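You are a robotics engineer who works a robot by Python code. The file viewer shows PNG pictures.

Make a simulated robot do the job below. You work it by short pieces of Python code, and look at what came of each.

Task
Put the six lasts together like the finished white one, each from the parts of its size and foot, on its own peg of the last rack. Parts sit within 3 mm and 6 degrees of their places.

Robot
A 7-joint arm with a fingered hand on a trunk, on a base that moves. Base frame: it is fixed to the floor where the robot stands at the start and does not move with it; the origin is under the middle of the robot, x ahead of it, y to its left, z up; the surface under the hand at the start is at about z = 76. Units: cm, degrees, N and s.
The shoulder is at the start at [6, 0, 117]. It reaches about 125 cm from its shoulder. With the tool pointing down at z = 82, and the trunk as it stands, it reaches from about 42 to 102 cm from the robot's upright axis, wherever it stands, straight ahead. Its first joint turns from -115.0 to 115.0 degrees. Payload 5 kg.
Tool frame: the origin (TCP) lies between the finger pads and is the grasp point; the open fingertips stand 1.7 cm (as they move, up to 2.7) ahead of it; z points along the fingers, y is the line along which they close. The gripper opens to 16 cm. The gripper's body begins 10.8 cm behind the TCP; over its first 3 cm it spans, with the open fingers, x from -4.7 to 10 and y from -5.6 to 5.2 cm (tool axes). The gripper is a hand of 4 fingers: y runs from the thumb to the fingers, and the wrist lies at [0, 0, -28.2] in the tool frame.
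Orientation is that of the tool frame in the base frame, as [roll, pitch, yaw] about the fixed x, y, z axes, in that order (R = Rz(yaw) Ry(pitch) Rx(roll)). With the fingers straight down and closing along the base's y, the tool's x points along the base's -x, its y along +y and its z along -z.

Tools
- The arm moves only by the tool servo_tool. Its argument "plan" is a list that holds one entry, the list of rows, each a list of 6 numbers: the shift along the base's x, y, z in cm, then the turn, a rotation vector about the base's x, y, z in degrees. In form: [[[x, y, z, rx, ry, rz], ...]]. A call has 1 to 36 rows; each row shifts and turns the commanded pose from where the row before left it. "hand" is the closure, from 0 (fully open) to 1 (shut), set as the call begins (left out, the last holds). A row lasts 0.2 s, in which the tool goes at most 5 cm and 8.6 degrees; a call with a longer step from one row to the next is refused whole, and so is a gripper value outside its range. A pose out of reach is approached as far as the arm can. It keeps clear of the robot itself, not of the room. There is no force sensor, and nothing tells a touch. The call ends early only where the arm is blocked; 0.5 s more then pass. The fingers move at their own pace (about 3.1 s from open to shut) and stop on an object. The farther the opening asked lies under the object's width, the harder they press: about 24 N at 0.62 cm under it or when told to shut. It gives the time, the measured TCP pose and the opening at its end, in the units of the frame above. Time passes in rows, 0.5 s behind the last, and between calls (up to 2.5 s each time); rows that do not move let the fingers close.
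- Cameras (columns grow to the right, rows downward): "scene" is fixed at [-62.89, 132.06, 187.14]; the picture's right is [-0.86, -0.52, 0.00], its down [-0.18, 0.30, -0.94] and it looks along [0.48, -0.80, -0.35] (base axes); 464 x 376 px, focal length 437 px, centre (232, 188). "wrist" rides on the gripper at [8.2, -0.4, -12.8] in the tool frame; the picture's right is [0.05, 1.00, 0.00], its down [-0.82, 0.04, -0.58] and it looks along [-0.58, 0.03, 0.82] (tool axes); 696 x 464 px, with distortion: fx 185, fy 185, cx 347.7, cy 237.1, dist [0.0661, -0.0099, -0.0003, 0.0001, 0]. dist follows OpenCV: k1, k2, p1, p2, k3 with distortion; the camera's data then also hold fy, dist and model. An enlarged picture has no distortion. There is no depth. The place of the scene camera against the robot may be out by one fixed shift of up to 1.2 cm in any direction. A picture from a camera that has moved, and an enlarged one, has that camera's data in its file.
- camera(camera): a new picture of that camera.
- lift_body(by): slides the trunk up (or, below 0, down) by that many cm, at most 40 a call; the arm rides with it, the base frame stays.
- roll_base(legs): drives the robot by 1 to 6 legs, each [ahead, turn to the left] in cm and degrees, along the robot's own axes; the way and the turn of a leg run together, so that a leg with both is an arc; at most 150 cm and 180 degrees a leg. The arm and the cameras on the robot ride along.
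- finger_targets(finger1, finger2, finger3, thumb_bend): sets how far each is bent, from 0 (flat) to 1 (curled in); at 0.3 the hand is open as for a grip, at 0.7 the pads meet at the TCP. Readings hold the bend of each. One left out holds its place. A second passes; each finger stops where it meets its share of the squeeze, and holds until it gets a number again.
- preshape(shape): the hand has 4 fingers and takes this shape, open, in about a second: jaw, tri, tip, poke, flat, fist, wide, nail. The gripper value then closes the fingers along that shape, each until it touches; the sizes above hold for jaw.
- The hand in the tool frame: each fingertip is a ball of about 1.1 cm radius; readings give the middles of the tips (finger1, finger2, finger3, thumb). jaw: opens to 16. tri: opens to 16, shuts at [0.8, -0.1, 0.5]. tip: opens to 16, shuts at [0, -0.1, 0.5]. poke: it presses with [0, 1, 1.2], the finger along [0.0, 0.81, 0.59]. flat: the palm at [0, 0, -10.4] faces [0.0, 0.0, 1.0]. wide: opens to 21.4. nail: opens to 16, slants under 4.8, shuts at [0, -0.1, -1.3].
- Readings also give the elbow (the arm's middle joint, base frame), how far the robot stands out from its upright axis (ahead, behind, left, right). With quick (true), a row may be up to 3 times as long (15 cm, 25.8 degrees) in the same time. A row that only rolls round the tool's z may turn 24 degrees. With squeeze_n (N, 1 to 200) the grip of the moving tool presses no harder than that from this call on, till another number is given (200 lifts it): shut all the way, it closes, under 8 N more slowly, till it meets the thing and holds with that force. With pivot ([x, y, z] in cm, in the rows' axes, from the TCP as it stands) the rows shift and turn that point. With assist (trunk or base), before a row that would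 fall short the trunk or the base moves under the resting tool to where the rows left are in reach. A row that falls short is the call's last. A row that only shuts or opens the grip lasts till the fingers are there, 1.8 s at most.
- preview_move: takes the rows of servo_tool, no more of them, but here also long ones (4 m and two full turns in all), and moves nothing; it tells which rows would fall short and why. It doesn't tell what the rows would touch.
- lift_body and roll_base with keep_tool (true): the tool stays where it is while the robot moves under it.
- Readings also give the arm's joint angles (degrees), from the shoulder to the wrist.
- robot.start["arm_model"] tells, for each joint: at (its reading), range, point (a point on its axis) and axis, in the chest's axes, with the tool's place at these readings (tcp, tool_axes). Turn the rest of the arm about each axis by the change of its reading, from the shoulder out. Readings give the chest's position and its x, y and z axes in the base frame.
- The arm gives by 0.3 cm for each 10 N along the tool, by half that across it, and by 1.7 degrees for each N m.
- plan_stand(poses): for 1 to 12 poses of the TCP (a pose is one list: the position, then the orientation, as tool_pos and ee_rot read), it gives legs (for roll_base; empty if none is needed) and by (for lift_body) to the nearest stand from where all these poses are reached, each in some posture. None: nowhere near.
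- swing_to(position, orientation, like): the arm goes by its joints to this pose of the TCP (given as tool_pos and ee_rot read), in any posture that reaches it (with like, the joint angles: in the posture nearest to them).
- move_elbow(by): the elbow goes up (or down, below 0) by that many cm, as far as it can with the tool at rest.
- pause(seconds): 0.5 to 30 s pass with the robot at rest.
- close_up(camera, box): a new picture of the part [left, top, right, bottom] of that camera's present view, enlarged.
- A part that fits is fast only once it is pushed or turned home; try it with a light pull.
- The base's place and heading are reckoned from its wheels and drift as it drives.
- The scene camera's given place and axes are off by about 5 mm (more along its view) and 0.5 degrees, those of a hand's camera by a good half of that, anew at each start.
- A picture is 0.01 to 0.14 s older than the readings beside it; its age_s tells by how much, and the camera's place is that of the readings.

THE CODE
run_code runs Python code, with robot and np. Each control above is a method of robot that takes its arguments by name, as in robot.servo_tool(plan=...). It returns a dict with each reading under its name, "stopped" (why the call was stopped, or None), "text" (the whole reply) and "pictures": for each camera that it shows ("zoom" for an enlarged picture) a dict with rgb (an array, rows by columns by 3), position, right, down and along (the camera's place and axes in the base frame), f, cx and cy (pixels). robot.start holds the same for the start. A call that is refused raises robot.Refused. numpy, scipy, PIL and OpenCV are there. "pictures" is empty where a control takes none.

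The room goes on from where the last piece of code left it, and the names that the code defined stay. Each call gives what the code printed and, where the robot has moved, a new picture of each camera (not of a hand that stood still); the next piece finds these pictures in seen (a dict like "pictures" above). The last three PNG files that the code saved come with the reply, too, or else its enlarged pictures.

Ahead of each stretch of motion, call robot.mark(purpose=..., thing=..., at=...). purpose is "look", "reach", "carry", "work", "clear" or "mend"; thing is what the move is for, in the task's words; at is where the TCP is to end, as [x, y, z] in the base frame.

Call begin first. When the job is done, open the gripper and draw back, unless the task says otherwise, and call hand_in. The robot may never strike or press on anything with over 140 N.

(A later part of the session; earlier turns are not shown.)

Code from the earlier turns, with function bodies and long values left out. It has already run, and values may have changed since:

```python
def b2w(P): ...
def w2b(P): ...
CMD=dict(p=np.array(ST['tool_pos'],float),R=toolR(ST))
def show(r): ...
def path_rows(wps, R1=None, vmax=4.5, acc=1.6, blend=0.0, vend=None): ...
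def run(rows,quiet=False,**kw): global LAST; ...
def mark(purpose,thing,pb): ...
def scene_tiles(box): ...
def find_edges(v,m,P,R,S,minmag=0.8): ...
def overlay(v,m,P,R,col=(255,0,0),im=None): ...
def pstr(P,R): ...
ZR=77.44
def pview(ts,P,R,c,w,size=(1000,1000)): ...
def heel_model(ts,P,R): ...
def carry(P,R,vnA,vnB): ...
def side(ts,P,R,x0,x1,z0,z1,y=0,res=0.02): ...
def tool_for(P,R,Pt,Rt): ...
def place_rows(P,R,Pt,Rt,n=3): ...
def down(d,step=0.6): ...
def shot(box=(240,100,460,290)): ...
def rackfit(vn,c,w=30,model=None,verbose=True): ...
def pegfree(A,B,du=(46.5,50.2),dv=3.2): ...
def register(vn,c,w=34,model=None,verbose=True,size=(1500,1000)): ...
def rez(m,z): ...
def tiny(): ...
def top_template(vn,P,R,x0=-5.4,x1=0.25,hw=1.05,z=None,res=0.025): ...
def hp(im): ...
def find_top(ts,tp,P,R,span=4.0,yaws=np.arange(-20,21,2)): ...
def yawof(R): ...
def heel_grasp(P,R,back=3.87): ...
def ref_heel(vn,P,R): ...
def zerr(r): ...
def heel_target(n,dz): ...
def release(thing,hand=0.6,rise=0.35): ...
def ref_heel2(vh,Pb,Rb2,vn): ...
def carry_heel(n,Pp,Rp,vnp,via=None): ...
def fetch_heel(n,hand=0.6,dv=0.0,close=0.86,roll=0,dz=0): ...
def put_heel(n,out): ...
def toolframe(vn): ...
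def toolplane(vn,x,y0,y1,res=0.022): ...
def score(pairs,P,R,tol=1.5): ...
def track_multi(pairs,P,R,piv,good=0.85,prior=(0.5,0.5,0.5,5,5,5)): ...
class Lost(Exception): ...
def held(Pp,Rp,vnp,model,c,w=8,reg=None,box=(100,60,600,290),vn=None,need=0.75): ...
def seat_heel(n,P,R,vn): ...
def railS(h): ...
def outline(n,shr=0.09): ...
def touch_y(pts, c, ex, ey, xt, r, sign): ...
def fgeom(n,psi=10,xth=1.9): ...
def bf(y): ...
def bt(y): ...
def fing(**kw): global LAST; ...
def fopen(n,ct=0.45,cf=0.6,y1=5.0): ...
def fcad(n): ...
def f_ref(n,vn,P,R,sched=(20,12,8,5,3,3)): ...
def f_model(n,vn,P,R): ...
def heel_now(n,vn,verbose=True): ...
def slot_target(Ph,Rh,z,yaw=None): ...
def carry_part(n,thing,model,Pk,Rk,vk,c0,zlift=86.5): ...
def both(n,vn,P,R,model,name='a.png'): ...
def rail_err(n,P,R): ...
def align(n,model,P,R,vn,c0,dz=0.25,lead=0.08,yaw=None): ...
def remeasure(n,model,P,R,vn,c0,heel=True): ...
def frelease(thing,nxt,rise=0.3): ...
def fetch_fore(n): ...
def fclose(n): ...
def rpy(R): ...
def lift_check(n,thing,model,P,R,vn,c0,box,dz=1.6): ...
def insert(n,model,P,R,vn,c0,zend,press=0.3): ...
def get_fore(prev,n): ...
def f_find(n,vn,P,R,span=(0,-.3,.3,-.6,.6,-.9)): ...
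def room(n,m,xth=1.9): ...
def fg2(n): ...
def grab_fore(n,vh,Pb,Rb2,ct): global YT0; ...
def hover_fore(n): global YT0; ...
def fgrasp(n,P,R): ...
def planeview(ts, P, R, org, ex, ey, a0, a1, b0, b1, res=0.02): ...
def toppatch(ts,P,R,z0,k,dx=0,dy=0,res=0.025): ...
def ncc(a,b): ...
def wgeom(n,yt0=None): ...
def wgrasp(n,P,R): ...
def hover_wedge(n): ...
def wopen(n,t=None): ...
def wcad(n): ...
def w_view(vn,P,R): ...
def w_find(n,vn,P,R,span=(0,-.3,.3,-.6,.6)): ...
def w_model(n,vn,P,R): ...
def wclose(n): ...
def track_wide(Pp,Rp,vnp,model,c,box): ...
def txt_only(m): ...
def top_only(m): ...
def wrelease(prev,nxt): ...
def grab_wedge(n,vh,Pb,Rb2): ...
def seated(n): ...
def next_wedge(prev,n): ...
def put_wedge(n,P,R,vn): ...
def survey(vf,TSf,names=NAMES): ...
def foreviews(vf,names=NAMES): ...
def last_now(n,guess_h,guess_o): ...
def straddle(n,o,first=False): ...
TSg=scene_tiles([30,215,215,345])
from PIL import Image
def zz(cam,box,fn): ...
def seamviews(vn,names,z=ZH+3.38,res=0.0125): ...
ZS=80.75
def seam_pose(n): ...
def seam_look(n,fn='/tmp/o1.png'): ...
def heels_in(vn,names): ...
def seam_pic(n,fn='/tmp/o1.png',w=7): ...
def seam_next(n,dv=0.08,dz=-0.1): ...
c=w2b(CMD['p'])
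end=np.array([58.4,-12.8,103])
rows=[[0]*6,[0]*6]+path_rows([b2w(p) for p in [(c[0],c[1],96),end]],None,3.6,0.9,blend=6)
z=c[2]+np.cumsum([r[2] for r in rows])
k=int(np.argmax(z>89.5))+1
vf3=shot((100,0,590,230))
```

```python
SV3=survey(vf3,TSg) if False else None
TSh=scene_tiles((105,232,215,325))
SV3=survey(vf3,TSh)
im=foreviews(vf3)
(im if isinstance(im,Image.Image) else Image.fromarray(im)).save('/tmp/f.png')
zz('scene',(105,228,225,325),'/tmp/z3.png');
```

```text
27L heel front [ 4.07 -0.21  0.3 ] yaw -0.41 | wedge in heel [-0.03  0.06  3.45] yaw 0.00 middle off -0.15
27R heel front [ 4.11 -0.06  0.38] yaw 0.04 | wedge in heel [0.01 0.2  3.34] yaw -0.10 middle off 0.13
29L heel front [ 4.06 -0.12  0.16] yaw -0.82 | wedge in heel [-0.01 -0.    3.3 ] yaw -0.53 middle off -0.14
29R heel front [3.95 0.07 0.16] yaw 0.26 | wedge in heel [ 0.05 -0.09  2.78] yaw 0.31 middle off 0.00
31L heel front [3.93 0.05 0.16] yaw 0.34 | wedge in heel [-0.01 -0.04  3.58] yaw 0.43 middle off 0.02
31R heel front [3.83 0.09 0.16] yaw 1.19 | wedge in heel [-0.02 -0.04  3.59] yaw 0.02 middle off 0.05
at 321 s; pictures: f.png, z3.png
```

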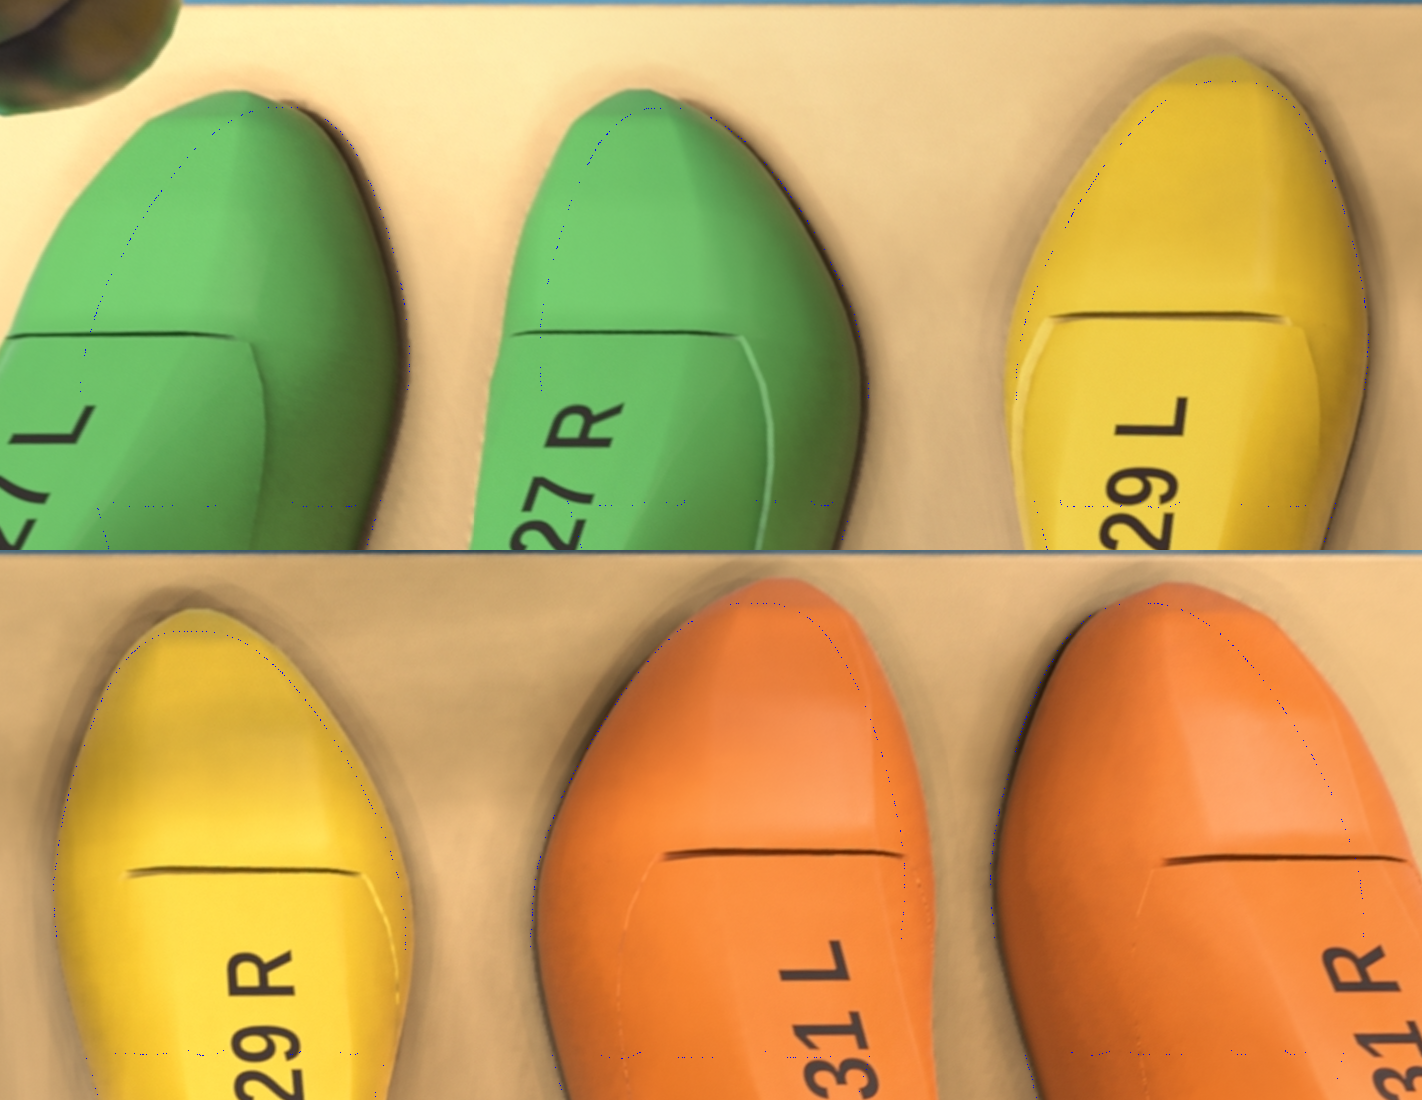

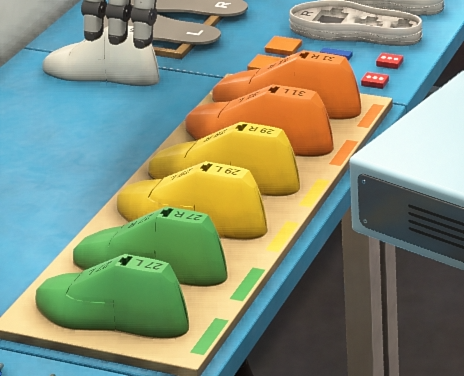

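Request:
hand_in()

```text
Handed in.
```

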